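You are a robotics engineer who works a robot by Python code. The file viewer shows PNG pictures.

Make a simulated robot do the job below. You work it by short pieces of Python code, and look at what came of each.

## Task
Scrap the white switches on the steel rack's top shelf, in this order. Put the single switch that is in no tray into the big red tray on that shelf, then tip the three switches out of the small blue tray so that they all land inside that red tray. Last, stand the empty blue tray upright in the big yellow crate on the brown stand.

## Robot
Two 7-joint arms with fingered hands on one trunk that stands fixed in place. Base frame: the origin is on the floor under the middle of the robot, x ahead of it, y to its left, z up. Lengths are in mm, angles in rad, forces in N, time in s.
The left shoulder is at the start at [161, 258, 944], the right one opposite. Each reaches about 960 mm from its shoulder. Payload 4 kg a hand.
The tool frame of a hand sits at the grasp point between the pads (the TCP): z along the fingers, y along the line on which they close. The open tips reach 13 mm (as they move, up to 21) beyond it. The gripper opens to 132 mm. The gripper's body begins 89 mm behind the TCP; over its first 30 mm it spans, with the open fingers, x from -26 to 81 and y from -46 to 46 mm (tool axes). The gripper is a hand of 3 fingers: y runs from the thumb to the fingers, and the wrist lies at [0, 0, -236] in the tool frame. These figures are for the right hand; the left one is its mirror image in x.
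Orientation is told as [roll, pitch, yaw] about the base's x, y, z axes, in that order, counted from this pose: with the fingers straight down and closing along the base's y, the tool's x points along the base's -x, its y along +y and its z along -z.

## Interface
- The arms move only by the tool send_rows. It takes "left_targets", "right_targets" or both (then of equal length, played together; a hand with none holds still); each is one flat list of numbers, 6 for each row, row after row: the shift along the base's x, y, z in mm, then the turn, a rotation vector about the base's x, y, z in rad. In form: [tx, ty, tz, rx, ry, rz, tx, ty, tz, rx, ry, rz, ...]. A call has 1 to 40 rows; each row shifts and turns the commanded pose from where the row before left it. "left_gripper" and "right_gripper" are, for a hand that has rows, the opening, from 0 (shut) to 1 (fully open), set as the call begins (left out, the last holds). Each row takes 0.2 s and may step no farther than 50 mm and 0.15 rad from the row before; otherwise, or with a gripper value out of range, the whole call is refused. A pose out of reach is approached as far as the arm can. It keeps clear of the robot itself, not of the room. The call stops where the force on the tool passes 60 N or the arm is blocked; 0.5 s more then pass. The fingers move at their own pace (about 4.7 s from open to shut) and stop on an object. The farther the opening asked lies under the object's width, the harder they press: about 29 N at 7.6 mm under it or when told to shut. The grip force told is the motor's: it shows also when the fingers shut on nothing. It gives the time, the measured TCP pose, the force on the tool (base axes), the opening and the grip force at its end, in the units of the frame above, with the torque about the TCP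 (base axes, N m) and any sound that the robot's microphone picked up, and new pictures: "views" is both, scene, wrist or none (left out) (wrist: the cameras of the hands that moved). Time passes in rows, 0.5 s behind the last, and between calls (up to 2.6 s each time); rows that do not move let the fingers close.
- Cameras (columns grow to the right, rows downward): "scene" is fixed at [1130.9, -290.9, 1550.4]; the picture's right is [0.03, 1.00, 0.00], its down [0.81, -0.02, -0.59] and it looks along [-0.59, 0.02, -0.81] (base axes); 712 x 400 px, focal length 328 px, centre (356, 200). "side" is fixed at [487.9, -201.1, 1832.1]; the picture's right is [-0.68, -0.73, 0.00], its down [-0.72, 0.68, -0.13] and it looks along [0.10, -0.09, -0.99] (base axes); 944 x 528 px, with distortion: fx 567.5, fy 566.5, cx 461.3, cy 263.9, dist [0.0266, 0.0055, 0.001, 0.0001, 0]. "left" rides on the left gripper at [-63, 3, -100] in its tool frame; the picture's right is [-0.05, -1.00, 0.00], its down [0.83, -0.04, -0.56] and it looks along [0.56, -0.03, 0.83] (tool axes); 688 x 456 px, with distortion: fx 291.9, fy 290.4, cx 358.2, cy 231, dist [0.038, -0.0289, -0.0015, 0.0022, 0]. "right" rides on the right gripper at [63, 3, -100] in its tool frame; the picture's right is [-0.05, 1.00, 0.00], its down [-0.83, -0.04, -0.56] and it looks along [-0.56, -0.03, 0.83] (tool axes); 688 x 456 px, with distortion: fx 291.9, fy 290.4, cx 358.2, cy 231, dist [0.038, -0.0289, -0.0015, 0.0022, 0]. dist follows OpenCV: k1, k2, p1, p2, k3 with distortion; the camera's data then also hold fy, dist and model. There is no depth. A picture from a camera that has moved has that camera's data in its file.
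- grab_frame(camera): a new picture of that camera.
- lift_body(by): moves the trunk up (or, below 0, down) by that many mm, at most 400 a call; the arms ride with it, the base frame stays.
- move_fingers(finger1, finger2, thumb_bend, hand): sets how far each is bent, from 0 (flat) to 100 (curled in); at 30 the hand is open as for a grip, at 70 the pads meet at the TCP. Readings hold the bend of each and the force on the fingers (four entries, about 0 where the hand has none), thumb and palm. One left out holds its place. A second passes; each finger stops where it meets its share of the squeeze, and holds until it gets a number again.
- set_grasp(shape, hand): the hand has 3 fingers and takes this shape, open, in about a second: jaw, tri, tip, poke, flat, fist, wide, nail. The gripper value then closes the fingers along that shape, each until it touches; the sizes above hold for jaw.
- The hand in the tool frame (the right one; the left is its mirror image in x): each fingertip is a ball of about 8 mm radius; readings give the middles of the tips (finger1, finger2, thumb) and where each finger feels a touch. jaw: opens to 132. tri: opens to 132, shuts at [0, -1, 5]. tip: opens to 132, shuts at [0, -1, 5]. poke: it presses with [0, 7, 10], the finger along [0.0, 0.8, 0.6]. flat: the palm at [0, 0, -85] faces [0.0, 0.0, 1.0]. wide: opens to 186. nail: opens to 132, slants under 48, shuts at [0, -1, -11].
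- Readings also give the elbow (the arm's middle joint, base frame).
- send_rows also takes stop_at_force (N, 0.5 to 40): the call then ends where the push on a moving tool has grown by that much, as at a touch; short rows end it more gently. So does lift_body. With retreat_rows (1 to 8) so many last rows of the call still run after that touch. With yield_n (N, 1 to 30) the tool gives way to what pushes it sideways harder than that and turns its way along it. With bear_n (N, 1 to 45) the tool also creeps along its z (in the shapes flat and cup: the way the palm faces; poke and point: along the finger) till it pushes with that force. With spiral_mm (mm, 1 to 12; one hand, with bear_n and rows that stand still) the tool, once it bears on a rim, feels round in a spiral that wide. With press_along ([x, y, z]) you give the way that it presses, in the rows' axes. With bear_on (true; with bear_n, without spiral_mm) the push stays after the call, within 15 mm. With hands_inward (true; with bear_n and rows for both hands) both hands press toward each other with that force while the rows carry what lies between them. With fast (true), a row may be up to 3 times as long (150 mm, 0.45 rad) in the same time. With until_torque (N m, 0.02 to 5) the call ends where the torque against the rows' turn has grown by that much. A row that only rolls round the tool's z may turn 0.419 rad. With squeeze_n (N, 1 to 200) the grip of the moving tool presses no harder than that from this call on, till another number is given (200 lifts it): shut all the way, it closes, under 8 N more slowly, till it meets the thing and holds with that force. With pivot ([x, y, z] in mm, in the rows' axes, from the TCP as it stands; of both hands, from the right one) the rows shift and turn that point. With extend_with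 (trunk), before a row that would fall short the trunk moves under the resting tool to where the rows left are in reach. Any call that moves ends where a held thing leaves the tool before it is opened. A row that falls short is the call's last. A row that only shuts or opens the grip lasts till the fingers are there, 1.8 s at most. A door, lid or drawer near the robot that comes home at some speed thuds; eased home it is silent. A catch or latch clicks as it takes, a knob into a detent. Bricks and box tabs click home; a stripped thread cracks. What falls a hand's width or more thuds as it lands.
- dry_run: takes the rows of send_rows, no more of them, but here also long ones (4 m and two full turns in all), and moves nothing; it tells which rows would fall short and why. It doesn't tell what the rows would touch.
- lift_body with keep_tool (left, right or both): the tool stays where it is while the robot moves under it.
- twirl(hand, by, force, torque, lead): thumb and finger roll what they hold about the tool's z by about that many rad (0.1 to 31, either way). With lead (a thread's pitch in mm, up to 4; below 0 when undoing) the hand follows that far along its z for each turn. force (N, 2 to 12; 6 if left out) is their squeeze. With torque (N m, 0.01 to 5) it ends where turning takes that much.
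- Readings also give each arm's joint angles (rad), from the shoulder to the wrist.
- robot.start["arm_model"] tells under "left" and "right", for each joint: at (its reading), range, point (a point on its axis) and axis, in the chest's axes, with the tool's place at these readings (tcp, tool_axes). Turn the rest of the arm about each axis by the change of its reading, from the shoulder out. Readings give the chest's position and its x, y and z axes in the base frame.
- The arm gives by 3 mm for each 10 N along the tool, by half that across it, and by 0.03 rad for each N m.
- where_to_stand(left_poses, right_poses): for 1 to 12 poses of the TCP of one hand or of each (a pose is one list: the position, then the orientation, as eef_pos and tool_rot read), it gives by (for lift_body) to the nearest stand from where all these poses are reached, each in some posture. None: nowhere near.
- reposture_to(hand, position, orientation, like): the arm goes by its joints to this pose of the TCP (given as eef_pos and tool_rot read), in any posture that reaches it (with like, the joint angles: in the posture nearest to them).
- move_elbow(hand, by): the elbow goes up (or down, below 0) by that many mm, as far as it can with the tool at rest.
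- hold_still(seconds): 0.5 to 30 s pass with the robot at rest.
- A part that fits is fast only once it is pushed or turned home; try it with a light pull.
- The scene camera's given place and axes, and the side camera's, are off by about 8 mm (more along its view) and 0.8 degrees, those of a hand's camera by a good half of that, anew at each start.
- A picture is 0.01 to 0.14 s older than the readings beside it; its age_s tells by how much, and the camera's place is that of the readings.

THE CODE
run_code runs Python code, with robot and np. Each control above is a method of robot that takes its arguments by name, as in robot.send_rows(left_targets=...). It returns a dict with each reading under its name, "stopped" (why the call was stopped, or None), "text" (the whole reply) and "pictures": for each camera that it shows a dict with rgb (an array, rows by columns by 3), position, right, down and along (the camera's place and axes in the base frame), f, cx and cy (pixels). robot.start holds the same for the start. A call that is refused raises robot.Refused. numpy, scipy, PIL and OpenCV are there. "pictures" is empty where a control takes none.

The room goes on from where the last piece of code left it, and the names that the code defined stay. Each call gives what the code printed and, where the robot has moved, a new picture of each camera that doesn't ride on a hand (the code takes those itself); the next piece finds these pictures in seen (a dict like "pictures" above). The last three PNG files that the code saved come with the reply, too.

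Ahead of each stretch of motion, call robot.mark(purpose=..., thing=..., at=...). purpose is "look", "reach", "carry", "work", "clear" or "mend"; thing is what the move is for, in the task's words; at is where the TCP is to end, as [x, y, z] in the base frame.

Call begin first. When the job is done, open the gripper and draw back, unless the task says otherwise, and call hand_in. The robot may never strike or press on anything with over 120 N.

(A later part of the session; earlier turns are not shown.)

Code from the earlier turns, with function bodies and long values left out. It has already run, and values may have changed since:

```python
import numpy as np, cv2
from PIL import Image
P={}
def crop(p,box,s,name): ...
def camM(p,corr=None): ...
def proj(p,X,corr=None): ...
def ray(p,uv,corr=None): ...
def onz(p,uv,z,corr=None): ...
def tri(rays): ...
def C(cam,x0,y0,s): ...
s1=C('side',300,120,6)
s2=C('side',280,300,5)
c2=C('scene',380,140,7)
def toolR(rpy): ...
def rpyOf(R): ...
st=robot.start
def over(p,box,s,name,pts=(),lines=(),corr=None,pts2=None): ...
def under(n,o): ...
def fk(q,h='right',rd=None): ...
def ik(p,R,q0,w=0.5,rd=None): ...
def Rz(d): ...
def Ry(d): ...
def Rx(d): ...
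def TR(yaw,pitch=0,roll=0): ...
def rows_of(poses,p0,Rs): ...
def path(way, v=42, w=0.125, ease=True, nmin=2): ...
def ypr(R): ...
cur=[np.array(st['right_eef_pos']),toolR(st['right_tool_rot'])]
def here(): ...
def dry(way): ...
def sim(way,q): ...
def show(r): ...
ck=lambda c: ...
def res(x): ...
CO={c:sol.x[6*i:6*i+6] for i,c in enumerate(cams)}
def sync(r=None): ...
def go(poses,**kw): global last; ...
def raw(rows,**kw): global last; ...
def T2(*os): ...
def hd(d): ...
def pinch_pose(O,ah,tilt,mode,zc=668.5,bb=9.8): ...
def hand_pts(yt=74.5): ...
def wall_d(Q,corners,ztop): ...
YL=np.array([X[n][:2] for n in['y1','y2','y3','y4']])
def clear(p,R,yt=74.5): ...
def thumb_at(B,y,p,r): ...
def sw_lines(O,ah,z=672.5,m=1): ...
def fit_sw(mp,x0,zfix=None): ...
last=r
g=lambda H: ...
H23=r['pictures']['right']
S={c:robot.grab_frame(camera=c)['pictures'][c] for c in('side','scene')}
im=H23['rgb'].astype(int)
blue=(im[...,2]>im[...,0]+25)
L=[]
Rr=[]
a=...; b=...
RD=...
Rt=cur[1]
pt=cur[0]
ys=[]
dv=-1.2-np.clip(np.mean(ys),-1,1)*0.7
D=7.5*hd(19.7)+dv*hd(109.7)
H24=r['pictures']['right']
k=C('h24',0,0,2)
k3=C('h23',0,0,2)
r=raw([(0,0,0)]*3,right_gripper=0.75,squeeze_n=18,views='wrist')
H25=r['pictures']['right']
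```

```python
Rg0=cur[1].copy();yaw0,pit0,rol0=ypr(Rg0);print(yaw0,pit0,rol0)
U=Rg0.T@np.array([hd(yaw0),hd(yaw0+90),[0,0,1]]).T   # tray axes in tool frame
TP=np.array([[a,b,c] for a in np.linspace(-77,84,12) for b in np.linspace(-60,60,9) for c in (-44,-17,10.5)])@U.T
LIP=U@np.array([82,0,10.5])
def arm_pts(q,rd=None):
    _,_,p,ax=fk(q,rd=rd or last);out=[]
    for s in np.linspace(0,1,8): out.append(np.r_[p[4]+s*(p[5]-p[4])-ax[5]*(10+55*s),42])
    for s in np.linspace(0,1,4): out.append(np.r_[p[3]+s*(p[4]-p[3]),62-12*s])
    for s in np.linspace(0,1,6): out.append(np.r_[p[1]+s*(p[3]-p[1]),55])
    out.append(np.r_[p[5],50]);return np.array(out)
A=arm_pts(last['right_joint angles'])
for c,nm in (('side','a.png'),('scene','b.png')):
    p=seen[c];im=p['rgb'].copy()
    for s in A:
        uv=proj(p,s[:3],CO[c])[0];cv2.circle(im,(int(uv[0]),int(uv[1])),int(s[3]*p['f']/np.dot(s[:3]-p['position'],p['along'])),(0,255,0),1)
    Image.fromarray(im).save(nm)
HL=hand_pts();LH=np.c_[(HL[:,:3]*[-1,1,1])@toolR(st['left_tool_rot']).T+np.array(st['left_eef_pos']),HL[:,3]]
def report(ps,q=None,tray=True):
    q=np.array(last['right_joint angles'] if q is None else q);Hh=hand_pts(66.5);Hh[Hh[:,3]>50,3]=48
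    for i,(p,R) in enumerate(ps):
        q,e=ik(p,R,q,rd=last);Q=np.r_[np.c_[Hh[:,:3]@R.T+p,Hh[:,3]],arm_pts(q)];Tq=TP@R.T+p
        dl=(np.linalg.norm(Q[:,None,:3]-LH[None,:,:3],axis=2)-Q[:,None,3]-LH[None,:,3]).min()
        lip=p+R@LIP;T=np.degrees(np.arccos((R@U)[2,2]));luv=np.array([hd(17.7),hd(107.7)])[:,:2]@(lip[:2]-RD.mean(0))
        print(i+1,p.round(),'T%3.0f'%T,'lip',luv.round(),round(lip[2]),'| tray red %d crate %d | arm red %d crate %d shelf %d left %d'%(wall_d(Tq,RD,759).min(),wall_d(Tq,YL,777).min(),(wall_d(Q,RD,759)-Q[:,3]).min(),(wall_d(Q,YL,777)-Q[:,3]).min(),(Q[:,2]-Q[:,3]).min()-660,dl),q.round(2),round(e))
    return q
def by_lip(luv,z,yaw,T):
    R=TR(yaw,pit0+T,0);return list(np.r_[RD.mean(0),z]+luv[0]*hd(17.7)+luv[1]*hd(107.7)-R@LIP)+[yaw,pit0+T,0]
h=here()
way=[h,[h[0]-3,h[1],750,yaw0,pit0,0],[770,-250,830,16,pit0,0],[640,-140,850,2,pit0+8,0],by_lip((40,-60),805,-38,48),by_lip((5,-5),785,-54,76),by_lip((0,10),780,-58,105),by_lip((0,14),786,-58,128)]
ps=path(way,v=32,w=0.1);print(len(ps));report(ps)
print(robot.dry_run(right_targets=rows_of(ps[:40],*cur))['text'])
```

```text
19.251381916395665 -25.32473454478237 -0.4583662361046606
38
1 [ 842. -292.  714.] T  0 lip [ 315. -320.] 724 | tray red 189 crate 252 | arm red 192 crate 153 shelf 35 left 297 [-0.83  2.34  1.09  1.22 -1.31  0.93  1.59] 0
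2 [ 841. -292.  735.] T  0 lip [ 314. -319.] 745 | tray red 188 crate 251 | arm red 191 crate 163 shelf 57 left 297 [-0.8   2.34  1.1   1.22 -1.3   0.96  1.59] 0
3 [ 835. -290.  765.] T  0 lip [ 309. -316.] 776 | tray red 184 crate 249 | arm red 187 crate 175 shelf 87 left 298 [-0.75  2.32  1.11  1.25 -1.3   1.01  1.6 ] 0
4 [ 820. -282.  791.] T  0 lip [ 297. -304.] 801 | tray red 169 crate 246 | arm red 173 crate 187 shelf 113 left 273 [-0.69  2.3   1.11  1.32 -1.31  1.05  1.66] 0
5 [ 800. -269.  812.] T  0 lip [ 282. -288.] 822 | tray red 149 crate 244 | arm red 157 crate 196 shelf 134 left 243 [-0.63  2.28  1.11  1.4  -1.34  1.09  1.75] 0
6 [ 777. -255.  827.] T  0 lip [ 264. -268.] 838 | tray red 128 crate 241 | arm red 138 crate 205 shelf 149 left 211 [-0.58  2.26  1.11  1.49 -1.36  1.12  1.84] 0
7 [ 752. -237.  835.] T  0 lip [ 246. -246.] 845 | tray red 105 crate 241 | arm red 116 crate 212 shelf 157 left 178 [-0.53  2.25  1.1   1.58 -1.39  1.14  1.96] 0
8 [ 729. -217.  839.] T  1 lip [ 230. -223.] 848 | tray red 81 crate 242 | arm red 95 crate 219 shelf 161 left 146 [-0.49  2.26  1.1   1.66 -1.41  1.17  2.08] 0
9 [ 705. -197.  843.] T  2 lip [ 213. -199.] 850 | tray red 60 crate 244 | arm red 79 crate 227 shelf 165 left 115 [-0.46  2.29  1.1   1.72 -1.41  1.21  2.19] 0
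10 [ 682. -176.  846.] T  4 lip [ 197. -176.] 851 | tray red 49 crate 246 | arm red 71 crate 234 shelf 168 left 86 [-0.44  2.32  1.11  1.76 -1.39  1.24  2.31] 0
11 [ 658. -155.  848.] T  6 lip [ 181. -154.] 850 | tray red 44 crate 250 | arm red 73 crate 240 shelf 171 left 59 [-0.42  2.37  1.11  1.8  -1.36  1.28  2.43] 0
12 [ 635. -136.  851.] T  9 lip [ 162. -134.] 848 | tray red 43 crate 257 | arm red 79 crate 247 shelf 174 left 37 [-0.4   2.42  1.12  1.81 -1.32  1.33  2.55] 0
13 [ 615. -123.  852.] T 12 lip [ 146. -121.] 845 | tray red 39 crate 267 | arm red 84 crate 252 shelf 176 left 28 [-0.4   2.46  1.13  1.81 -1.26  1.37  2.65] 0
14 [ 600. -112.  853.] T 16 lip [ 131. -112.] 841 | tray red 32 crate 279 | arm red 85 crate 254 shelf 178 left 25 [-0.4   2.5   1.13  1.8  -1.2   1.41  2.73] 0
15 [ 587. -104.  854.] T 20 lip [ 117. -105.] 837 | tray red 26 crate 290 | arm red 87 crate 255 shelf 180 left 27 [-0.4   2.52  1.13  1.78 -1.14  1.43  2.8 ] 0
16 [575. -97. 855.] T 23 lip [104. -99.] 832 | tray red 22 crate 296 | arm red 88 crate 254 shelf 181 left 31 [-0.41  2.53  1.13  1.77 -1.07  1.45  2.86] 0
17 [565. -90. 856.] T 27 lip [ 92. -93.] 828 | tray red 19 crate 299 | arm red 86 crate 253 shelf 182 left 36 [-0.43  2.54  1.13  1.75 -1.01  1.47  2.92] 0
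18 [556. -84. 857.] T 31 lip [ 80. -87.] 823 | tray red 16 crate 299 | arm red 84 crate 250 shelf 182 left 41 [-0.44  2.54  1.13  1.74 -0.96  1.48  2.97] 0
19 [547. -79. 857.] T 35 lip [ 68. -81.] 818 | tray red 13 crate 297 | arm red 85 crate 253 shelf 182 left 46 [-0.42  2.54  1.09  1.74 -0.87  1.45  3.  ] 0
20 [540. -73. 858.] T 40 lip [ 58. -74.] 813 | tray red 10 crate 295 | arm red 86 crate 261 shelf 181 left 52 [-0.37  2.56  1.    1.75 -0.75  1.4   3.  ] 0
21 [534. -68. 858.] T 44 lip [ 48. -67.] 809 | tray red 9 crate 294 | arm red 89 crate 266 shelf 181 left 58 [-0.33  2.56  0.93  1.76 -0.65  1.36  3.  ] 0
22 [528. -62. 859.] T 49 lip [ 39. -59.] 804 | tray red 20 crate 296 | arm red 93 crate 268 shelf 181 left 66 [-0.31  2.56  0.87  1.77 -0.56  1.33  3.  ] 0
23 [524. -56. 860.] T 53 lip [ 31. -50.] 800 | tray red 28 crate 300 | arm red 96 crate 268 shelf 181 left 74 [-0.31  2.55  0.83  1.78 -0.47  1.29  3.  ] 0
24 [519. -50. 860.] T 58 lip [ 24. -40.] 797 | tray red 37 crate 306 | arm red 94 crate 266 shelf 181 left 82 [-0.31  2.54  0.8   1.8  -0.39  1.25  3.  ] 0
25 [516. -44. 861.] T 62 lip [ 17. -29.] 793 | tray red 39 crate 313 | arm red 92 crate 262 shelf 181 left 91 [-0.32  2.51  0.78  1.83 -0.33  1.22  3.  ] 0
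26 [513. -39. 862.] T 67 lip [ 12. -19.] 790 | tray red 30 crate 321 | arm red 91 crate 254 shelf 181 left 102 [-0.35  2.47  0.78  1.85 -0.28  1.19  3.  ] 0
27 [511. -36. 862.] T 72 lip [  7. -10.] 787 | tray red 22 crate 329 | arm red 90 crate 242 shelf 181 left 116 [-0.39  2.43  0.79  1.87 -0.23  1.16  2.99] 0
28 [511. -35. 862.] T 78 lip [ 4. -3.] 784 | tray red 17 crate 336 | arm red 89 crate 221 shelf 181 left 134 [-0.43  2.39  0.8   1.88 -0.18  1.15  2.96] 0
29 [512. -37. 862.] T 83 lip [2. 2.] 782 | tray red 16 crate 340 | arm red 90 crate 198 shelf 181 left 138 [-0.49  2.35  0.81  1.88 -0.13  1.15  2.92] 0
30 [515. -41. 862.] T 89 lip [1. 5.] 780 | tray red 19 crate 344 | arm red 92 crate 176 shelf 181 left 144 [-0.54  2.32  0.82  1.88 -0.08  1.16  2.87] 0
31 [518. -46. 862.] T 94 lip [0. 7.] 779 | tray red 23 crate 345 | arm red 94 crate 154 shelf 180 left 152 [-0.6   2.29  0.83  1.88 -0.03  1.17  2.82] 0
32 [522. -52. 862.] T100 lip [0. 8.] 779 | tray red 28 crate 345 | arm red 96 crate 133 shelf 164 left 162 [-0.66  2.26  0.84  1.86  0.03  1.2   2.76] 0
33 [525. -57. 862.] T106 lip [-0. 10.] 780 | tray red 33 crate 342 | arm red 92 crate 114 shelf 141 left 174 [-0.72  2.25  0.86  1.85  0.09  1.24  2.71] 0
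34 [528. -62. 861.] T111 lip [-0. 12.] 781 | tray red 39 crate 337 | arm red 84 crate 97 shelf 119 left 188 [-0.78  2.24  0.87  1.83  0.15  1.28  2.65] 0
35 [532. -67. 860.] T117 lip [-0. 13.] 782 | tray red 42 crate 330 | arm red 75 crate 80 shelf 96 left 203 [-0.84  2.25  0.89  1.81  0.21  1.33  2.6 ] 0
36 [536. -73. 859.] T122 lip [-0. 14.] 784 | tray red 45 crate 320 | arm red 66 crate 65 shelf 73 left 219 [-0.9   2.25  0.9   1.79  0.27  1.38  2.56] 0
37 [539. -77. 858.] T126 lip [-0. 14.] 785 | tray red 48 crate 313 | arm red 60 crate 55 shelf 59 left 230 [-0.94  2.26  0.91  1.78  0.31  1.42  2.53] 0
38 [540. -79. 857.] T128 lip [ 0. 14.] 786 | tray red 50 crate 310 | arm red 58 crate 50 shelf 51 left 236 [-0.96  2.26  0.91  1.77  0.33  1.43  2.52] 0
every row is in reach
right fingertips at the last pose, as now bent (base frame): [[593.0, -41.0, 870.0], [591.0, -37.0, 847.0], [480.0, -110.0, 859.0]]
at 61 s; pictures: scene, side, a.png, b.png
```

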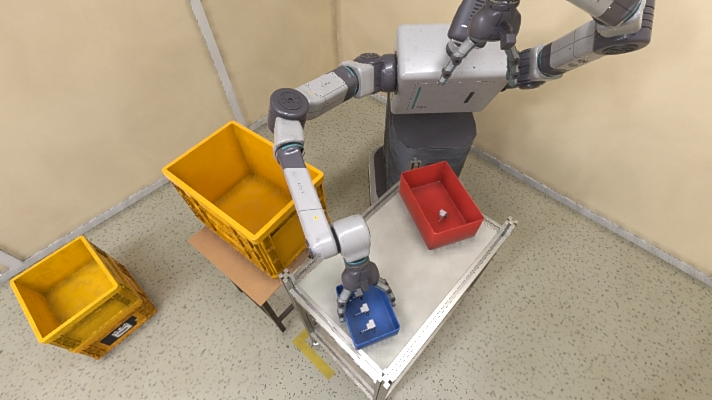

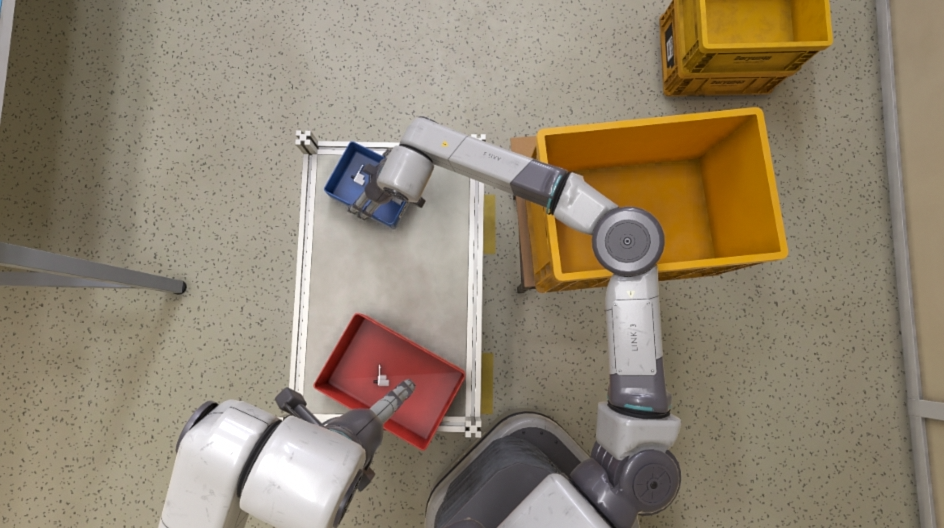

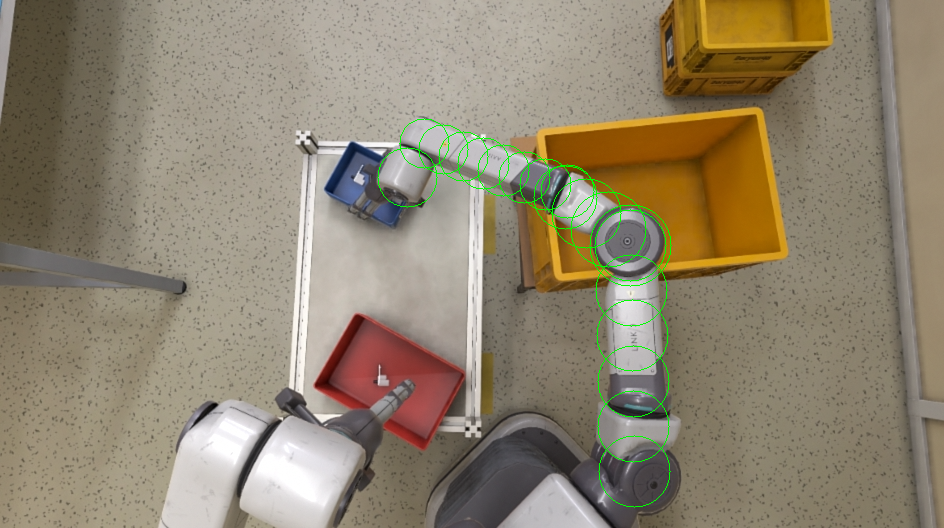

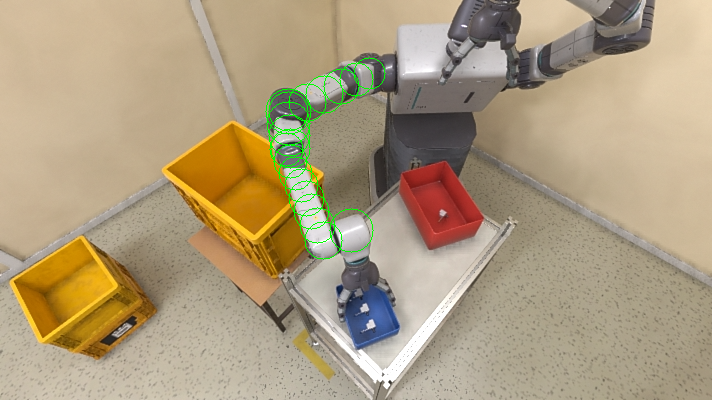

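```python
pour=[[785,-255,835,17,pit0,0],[690,-160,862,7,pit0+8,0],by_lip((66,-64),822,-27,48),by_lip((16,-8),796,-45,76),by_lip((0,10),783,-56,105),by_lip((-2,14),786,-58,128)]
way=[h,[h[0]-3,h[1],750,yaw0,pit0,0]]+pour
ps=path(way,v=34,w=0.11);print(len(ps));qe=report(ps)
print(robot.dry_run(right_targets=rows_of(ps[:40],*cur))['text'])
```

```text
33
1 [ 842. -292.  715.] T  0 lip [ 315. -320.] 725 | tray red 189 crate 252 | arm red 192 crate 154 shelf 36 left 297 [-0.83  2.34  1.09  1.22 -1.31  0.93  1.59] 0
2 [ 841. -292.  737.] T  0 lip [ 314. -319.] 748 | tray red 188 crate 251 | arm red 191 crate 164 shelf 59 left 297 [-0.79  2.34  1.1   1.22 -1.3   0.97  1.59] 0
3 [ 834. -289.  770.] T  0 lip [ 308. -315.] 781 | tray red 183 crate 249 | arm red 186 crate 177 shelf 92 left 297 [-0.74  2.32  1.11  1.25 -1.3   1.02  1.6 ] 0
4 [ 819. -280.  799.] T  0 lip [ 297. -302.] 810 | tray red 167 crate 247 | arm red 174 crate 189 shelf 121 left 269 [-0.68  2.31  1.11  1.31 -1.31  1.07  1.66] 0
5 [ 800. -266.  823.] T  0 lip [ 283. -284.] 834 | tray red 147 crate 246 | arm red 159 crate 200 shelf 145 left 238 [-0.62  2.29  1.12  1.39 -1.33  1.11  1.74] 0
6 [ 776. -248.  839.] T  0 lip [ 266. -262.] 850 | tray red 125 crate 247 | arm red 139 crate 209 shelf 161 left 203 [-0.56  2.28  1.11  1.48 -1.35  1.14  1.85] 0
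7 [ 753. -225.  848.] T  1 lip [ 251. -235.] 857 | tray red 100 crate 252 | arm red 117 crate 218 shelf 170 left 169 [-0.52  2.3   1.11  1.55 -1.36  1.18  1.97] 0
8 [ 731. -200.  854.] T  3 lip [ 237. -208.] 860 | tray red 78 crate 257 | arm red 99 crate 228 shelf 177 left 137 [-0.49  2.33  1.11  1.6  -1.35  1.22  2.09] 0
9 [ 707. -176.  859.] T  6 lip [ 222. -182.] 861 | tray red 66 crate 263 | arm red 89 crate 235 shelf 182 left 108 [-0.46  2.38  1.12  1.63 -1.33  1.27  2.2 ] 0
10 [ 682. -154.  863.] T  9 lip [ 203. -159.] 860 | tray red 62 crate 266 | arm red 88 crate 242 shelf 186 left 83 [-0.44  2.43  1.12  1.65 -1.29  1.33  2.32] 0
11 [ 656. -136.  866.] T 14 lip [ 183. -140.] 857 | tray red 60 crate 270 | arm red 92 crate 248 shelf 191 left 68 [-0.43  2.48  1.13  1.66 -1.22  1.4   2.43] 0
12 [ 635. -123.  869.] T 18 lip [ 163. -126.] 853 | tray red 53 crate 278 | arm red 97 crate 251 shelf 194 left 62 [-0.42  2.52  1.13  1.65 -1.15  1.45  2.52] 0
13 [ 616. -111.  871.] T 23 lip [ 145. -114.] 849 | tray red 44 crate 290 | arm red 99 crate 253 shelf 197 left 62 [-0.43  2.54  1.13  1.63 -1.08  1.49  2.6 ] 0
14 [ 599. -102.  873.] T 28 lip [ 128. -104.] 844 | tray red 35 crate 300 | arm red 101 crate 252 shelf 199 left 65 [-0.44  2.56  1.13  1.62 -1.    1.53  2.67] 0
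15 [584. -93. 874.] T 33 lip [111. -94.] 839 | tray red 32 crate 306 | arm red 103 crate 247 shelf 199 left 69 [-0.48  2.57  1.16  1.61 -0.95  1.56  2.75] 0
16 [571. -85. 875.] T 38 lip [ 95. -84.] 833 | tray red 29 crate 307 | arm red 104 crate 243 shelf 199 left 74 [-0.5   2.57  1.17  1.6  -0.88  1.58  2.81] 0
17 [559. -77. 876.] T 43 lip [ 80. -75.] 828 | tray red 27 crate 307 | arm red 103 crate 239 shelf 199 left 80 [-0.52  2.56  1.17  1.6  -0.82  1.58  2.87] 0
18 [549. -69. 876.] T 48 lip [ 67. -65.] 822 | tray red 24 crate 309 | arm red 104 crate 234 shelf 198 left 87 [-0.55  2.55  1.17  1.61 -0.75  1.57  2.93] 0
19 [541. -62. 876.] T 53 lip [ 55. -54.] 817 | tray red 27 crate 309 | arm red 106 crate 228 shelf 197 left 94 [-0.57  2.53  1.18  1.61 -0.69  1.55  2.98] 0
20 [533. -54. 875.] T 58 lip [ 44. -42.] 812 | tray red 39 crate 312 | arm red 106 crate 226 shelf 196 left 101 [-0.58  2.52  1.14  1.63 -0.6   1.51  3.  ] 0
21 [526. -47. 875.] T 63 lip [ 34. -30.] 807 | tray red 41 crate 316 | arm red 103 crate 227 shelf 195 left 108 [-0.56  2.5   1.08  1.66 -0.5   1.45  3.  ] 0
22 [521. -41. 874.] T 68 lip [ 25. -19.] 802 | tray red 31 crate 322 | arm red 100 crate 224 shelf 194 left 118 [-0.56  2.48  1.04  1.69 -0.42  1.4   3.  ] 0
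23 [519. -38. 873.] T 74 lip [ 18. -11.] 797 | tray red 26 crate 328 | arm red 98 crate 214 shelf 193 left 127 [-0.6   2.44  1.03  1.72 -0.35  1.36  3.  ] 0
24 [519. -38. 872.] T 80 lip [13. -5.] 794 | tray red 24 crate 333 | arm red 98 crate 200 shelf 191 left 131 [-0.64  2.4   1.04  1.74 -0.3   1.33  2.99] 0
25 [519. -41. 871.] T 85 lip [ 9. -0.] 790 | tray red 25 crate 337 | arm red 98 crate 180 shelf 190 left 136 [-0.69  2.35  1.04  1.76 -0.24  1.31  2.97] 0
26 [521. -44. 869.] T 91 lip [6. 3.] 787 | tray red 27 crate 340 | arm red 98 crate 157 shelf 188 left 144 [-0.74  2.31  1.05  1.78 -0.19  1.28  2.94] 0
27 [522. -49. 868.] T 97 lip [3. 6.] 785 | tray red 30 crate 343 | arm red 99 crate 132 shelf 180 left 154 [-0.8   2.26  1.06  1.79 -0.13  1.27  2.89] 0
28 [524. -54. 866.] T103 lip [1. 9.] 783 | tray red 34 crate 342 | arm red 98 crate 108 shelf 153 left 167 [-0.86  2.23  1.07  1.8  -0.06  1.27  2.84] 0
29 [527. -59. 864.] T109 lip [-1. 12.] 783 | tray red 39 crate 339 | arm red 89 crate 86 shelf 126 left 182 [-0.93  2.22  1.08  1.8   0.01  1.29  2.78] 0
30 [530. -65. 862.] T115 lip [-2. 14.] 783 | tray red 41 crate 332 | arm red 78 crate 65 shelf 99 left 198 [-0.99  2.21  1.09  1.79  0.08  1.31  2.72] 0
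31 [534. -72. 859.] T122 lip [-2. 14.] 784 | tray red 45 crate 321 | arm red 67 crate 46 shelf 73 left 216 [-1.06  2.21  1.1   1.78  0.15  1.35  2.66] 0
32 [537. -77. 858.] T126 lip [-2. 14.] 785 | tray red 48 crate 313 | arm red 61 crate 34 shelf 56 left 229 [-1.1   2.21  1.11  1.77  0.2   1.39  2.63] 0
33 [538. -79. 857.] T128 lip [-2. 14.] 786 | tray red 50 crate 309 | arm red 58 crate 28 shelf 48 left 235 [-1.12  2.21  1.11  1.76  0.22  1.41  2.61] 0
every row is in reach
right fingertips at the last pose, as now bent (base frame): [[591.0, -42.0, 870.0], [588.0, -37.0, 846.0], [478.0, -110.0, 858.0]]
at 61 s; pictures: scene, side
```

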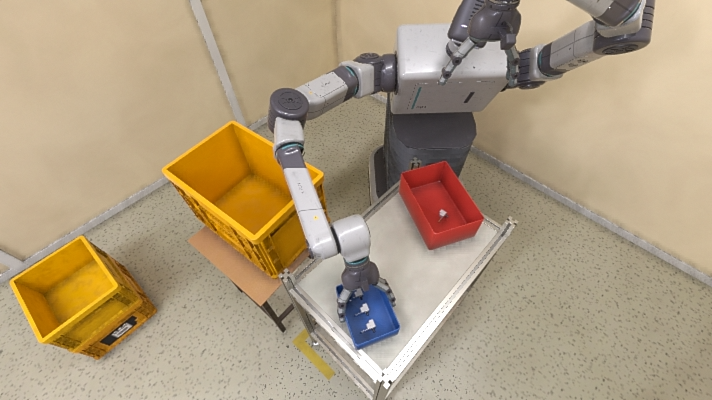

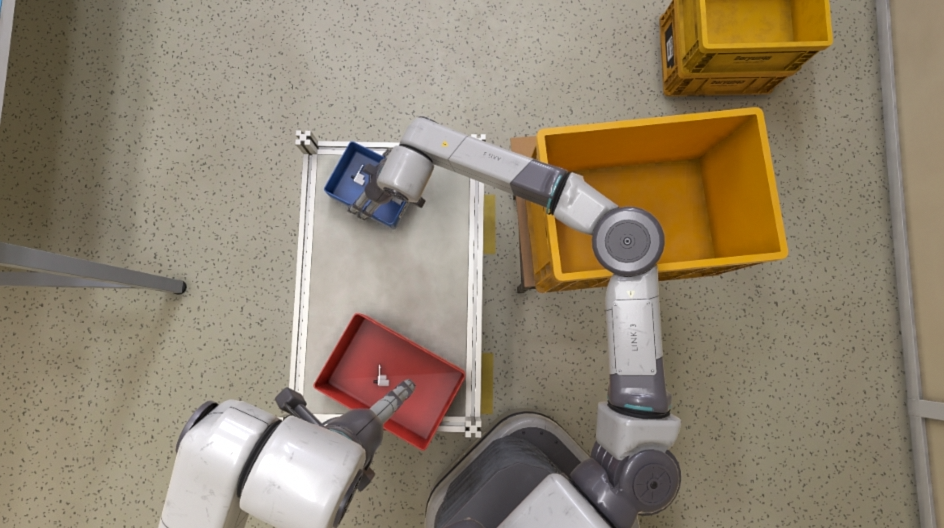

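```python
robot.mark(purpose='carry',thing='the small blue tray with three switches, to over the big red tray',at=[519,-38,872])
r=raw([(0,0,5),(0,0,11),(0,0,12)],views='wrist')
H26=r['pictures']['right'];crop(np.dstack([g(H25),g(H26),g(H26)]),(0,0,688,456),2,'a.png')
```

```text
stopped None
clock 62.3
right_eef_pos [841.4, -291.1, 730.1]
right_tool_rot [-0.005, -0.44, 0.335]
right_ft_force [0.1, -0.2, -1.7]
right_wrist_torque [-0.03, 0.03, -0.01]
right_opening 118.1
right_grasp_force 18.0
right_bend [35.0, 35.0, 35.0]
right_finger forces [10.3, 8.4, 0.1, 0.0, 18.1, 0.0]
right_fingertips [[12.2, 66.0, 6.6], [-12.5, 66.8, 5.7], [-0.8, -66.3, 4.5]]
right_joint angles [-0.778, 2.328, 1.084, 1.255, -1.309, 0.951, 1.609]
right_elbow [405.7, -484.0, 1008.0]
chest position [132.0, -1.6, 960.2]
right_touch [[11.4, 60.4, 5.7], [-11.8, 60.6, 3.3], [0.2, -59.5, -0.2]]
right joints allow a turn about the tool's z of [1.396, -4.538]
at 62 s; pictures: scene, side, a.png
```

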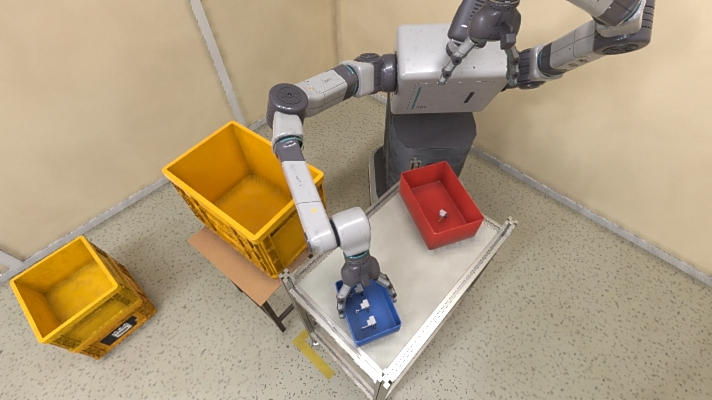

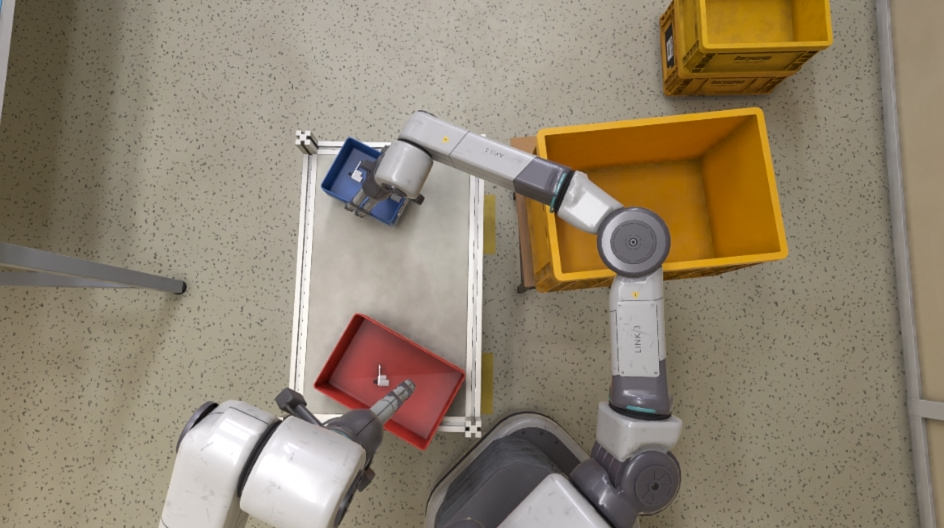

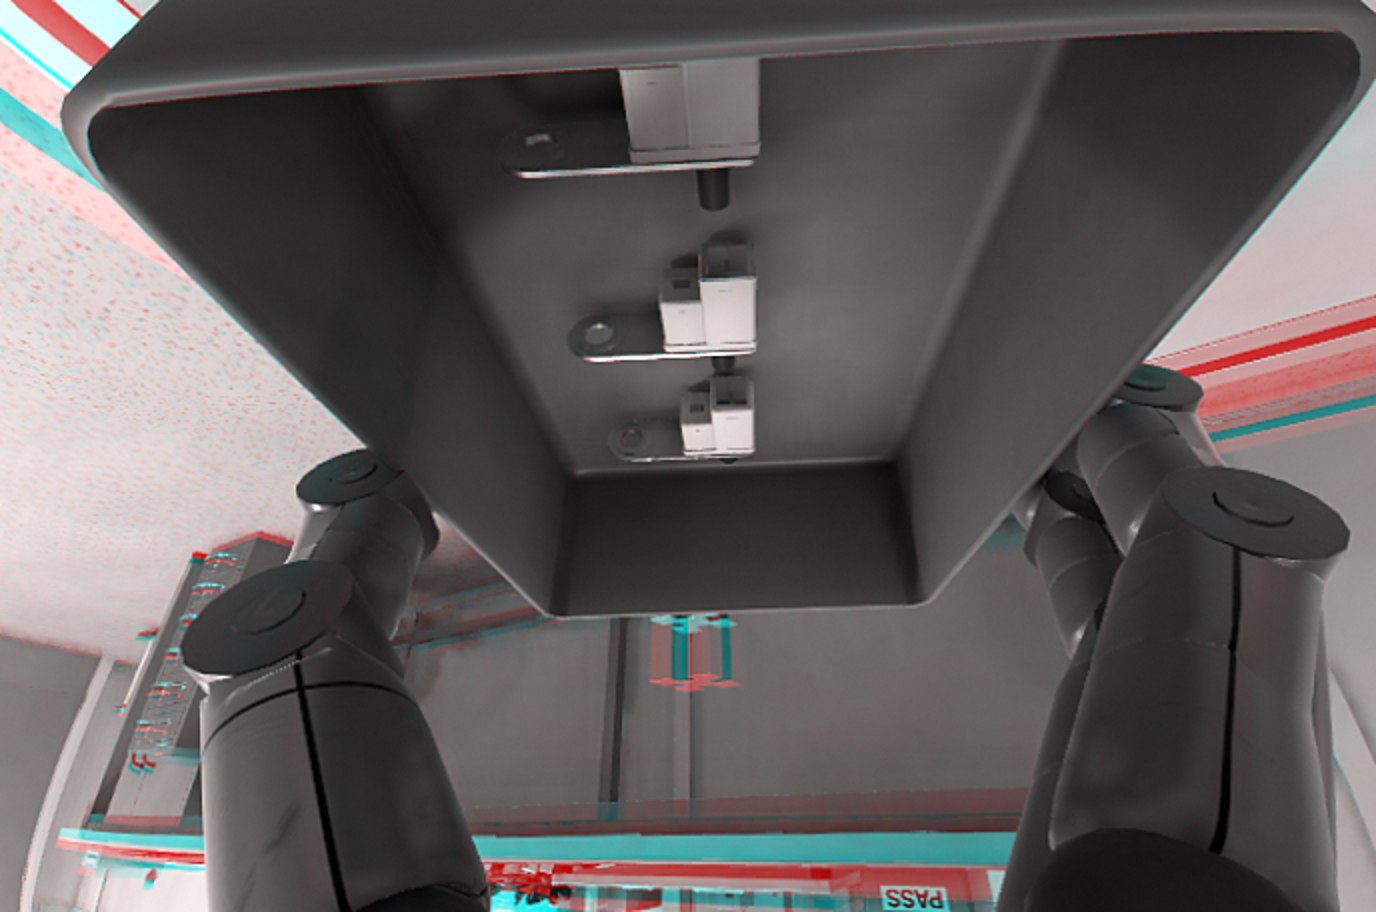

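```python
h=here()
way=[h,[h[0]-8,h[1]+2,772,yaw0,pit0,0]]+pour[:4]
ps=path(way,v=34,w=0.11);print(len(ps))
d=robot.dry_run(right_targets=rows_of(ps,*cur));print(d['text'])
if 'every row is in reach' in d['text']:
    r=go(ps,views='wrist');H27=r['pictures']['right'];crop(H27,(0,0,688,456),2,'a.png')
    report([tuple(cur)]+path([here()]+pour[4:],w=0.1))
```

```text
24
every row is in reach
right fingertips at the last pose, as now bent (base frame): [[556.0, 17.0, 880.0], [567.0, 6.0, 862.0], [469.0, -83.0, 872.0]]
stopped None
clock 67.9
right_eef_pos [519.7, -37.8, 874.0]
right_tool_rot [-0.001, 0.887, -0.786]
right_ft_force [-0.1, 0.4, -2.4]
right_wrist_torque [-0.04, -0.02, 0.02]
right_opening 117.8
right_grasp_force 17.7
right_bend [35.0, 35.0, 35.0]
right_finger forces [10.3, 8.2, 0.0, 0.0, 18.2, 0.0]
right_fingertips [[12.2, 66.0, 6.6], [-12.1, 65.3, 5.7], [0.1, -66.8, 5.5]]
right_joint angles [-0.597, 2.414, 1.045, 1.742, -0.335, 1.351, 3.016]
right_elbow [410.8, -463.5, 1054.4]
chest position [134.0, -0.2, 957.8]
right_touch [[12.2, 60.2, 5.6], [-11.3, 60.3, 2.3], [0.0, -60.6, -1.5]]
right joints allow a turn about the tool's z of [0.175, -6.283]
1 [520. -38. 874.] T 76 lip [17. -8.] 797 | tray red 26 crate 330 | arm red 99 crate 207 shelf 193 left 128 [-0.6   2.42  1.04  1.73 -0.33  1.36  3.  ] 0
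2 [520. -38. 874.] T 78 lip [16. -7.] 796 | tray red 26 crate 331 | arm red 99 crate 203 shelf 192 left 129 [-0.62  2.41  1.04  1.73 -0.31  1.35  3.  ] 0
3 [520. -40. 873.] T 81 lip [13. -5.] 793 | tray red 25 crate 333 | arm red 99 crate 194 shelf 191 left 132 [-0.64  2.38  1.04  1.75 -0.28  1.33  2.99] 0
4 [521. -42. 871.] T 86 lip [ 9. -2.] 790 | tray red 26 crate 336 | arm red 99 crate 177 shelf 190 left 137 [-0.68  2.34  1.04  1.77 -0.24  1.3   2.97] 0
5 [521. -46. 870.] T 91 lip [6. 1.] 787 | tray red 27 crate 339 | arm red 99 crate 157 shelf 188 left 144 [-0.73  2.3   1.05  1.78 -0.19  1.28  2.94] 0
6 [523. -49. 868.] T 96 lip [3. 5.] 785 | tray red 30 crate 342 | arm red 100 crate 135 shelf 185 left 152 [-0.78  2.26  1.05  1.8  -0.14  1.27  2.91] 0
7 [524. -53. 866.] T101 lip [1. 8.] 784 | tray red 33 crate 343 | arm red 99 crate 115 shelf 161 left 163 [-0.83  2.23  1.06  1.81 -0.08  1.27  2.86] 0
8 [526. -57. 864.] T106 lip [-0. 11.] 783 | tray red 37 crate 341 | arm red 94 crate 95 shelf 138 left 175 [-0.89  2.22  1.07  1.81 -0.02  1.28  2.81] 0
9 [528. -62. 863.] T112 lip [-2. 13.] 783 | tray red 40 crate 336 | arm red 84 crate 76 shelf 115 left 188 [-0.94  2.2   1.08  1.81  0.04  1.3   2.76] 0
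10 [531. -67. 861.] T117 lip [-2. 14.] 783 | tray red 42 crate 329 | arm red 75 crate 59 shelf 92 left 203 [-1.    2.2   1.09  1.8   0.1   1.32  2.7 ] 0
11 [534. -73. 859.] T123 lip [-2. 14.] 784 | tray red 46 crate 320 | arm red 66 crate 43 shelf 70 left 219 [-1.05  2.2   1.1   1.79  0.16  1.36  2.66] 0
12 [537. -77. 858.] T126 lip [-2. 14.] 785 | tray red 48 crate 312 | arm red 60 crate 32 shelf 55 left 229 [-1.09  2.2   1.11  1.78  0.2   1.39  2.63] 0
13 [538. -79. 857.] T128 lip [-2. 14.] 786 | tray red 50 crate 309 | arm red 58 crate 28 shelf 48 left 235 [-1.11  2.21  1.11  1.77  0.22  1.41  2.61] 0
at 68 s; pictures: scene, side, a.png
```

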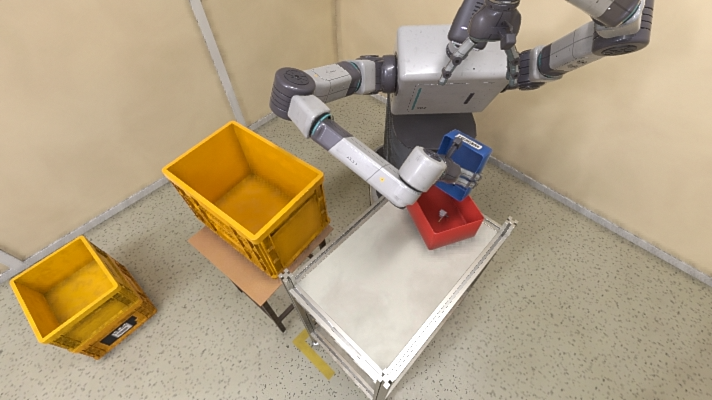

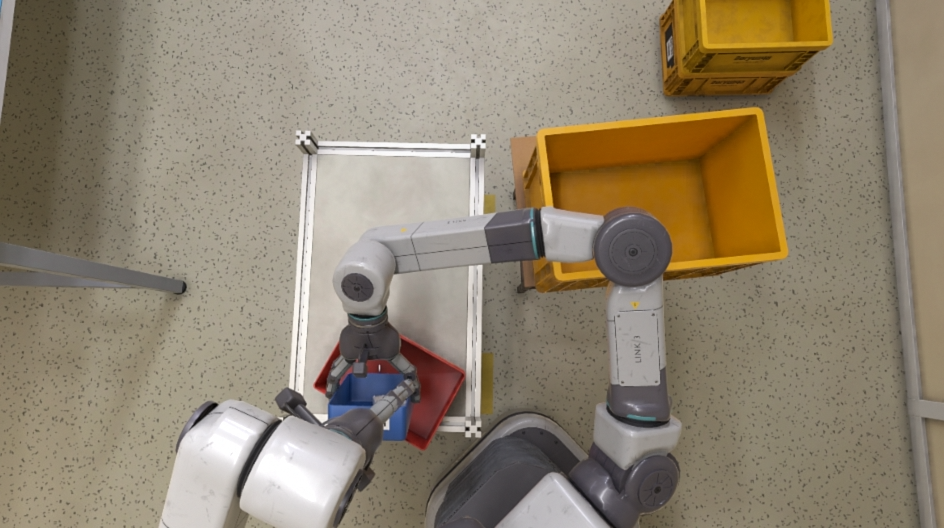

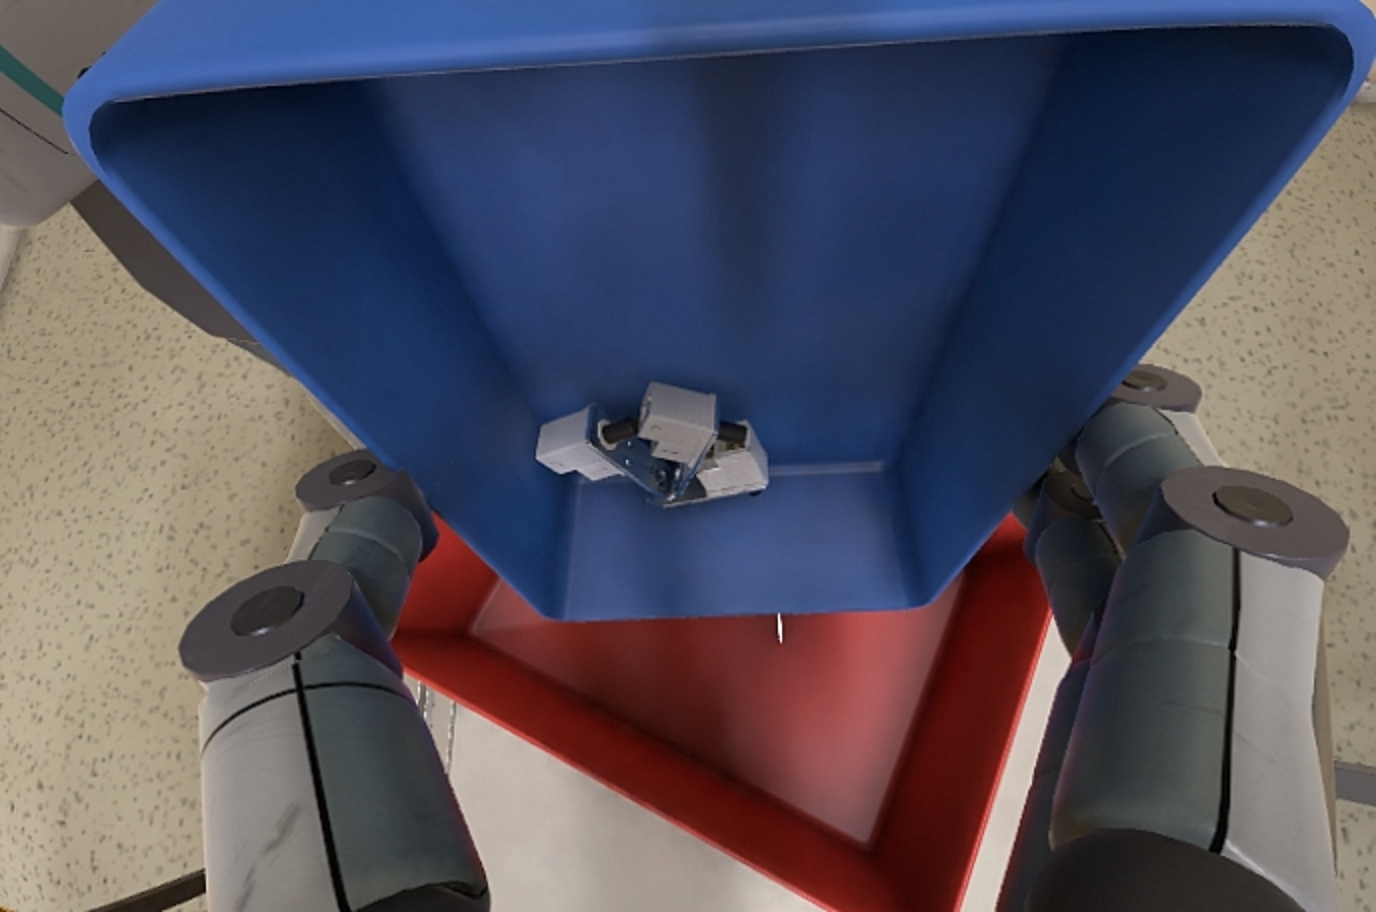

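```python
way=[here(),by_lip((10,14),786,-53,97),by_lip((8,22),781,-57,110),by_lip((8,24),783,-58,125)]
ps=path(way,w=0.085);print(len(ps));report(ps[3::2]+ps[-1:])
d=robot.dry_run(right_targets=rows_of(ps,*cur));print(d['text'])
if 'every row is in reach' in d['text']:
    robot.mark(purpose='work',thing='tip the three switches out of the small blue tray into the big red tray',at=[float(round(v)) for v in way[-1][:3]])
    r=go(ps,views='wrist');H28=r['pictures']['right'];crop(H28,(0,0,688,456),2,'a.png')
```

```text
13
1 [524. -38. 871.] T 89 lip [12.  5.] 790 | tray red 27 crate 344 | arm red 98 crate 167 shelf 190 left 143 [-0.72  2.34  1.05  1.75 -0.2   1.31  2.95] 0
2 [527. -40. 868.] T 98 lip [10. 15.] 786 | tray red 32 crate 353 | arm red 96 crate 134 shelf 177 left 158 [-0.81  2.29  1.07  1.77 -0.11  1.28  2.89] 0
3 [531. -45. 863.] T107 lip [ 8. 21.] 782 | tray red 32 crate 353 | arm red 92 crate 98 shelf 136 left 178 [-0.9   2.25  1.08  1.79 -0.01  1.26  2.81] 0
4 [536. -53. 859.] T116 lip [ 8. 24.] 781 | tray red 35 crate 343 | arm red 74 crate 66 shelf 96 left 202 [-1.    2.23  1.1   1.78  0.09  1.3   2.72] 0
5 [541. -62. 857.] T123 lip [ 8. 24.] 782 | tray red 40 crate 329 | arm red 60 crate 43 shelf 64 left 224 [-1.08  2.23  1.12  1.76  0.18  1.35  2.65] 0
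6 [543. -64. 856.] T125 lip [ 8. 24.] 783 | tray red 41 crate 326 | arm red 57 crate 39 shelf 58 left 228 [-1.1   2.24  1.12  1.76  0.2   1.37  2.64] 0
every row is in reach
right fingertips at the last pose, as now bent (base frame): [[595.0, -26.0, 870.0], [592.0, -23.0, 846.0], [482.0, -96.0, 858.0]]
stopped None
clock 71.1
right_eef_pos [540.5, -64.5, 854.9]
right_tool_rot [-3.135, 1.406, 2.133]
right_ft_force [-0.2, -0.9, -1.0]
right_wrist_torque [-0.02, -0.03, 0.01]
right_opening 117.8
right_grasp_force 17.8
right_bend [35.0, 35.0, 35.0]
right_finger forces [10.3, 8.2, 0.0, 0.0, 18.3, 0.0]
right_fingertips [[12.2, 66.0, 6.6], [-12.1, 65.3, 5.7], [0.1, -66.8, 5.5]]
right_joint angles [-0.866, 2.29, 0.836, 1.806, 0.342, 1.386, 2.498]
right_elbow [400.4, -498.6, 977.3]
chest position [132.7, -1.9, 960.4]
right_touch [[11.9, 59.8, 6.5], [-11.6, 60.0, 2.8], [-0.1, -59.9, -0.9]]
right joints allow a turn about the tool's z of [0.698, -5.585]
heard thud, thud
at 71 s; pictures: scene, side, a.png
```

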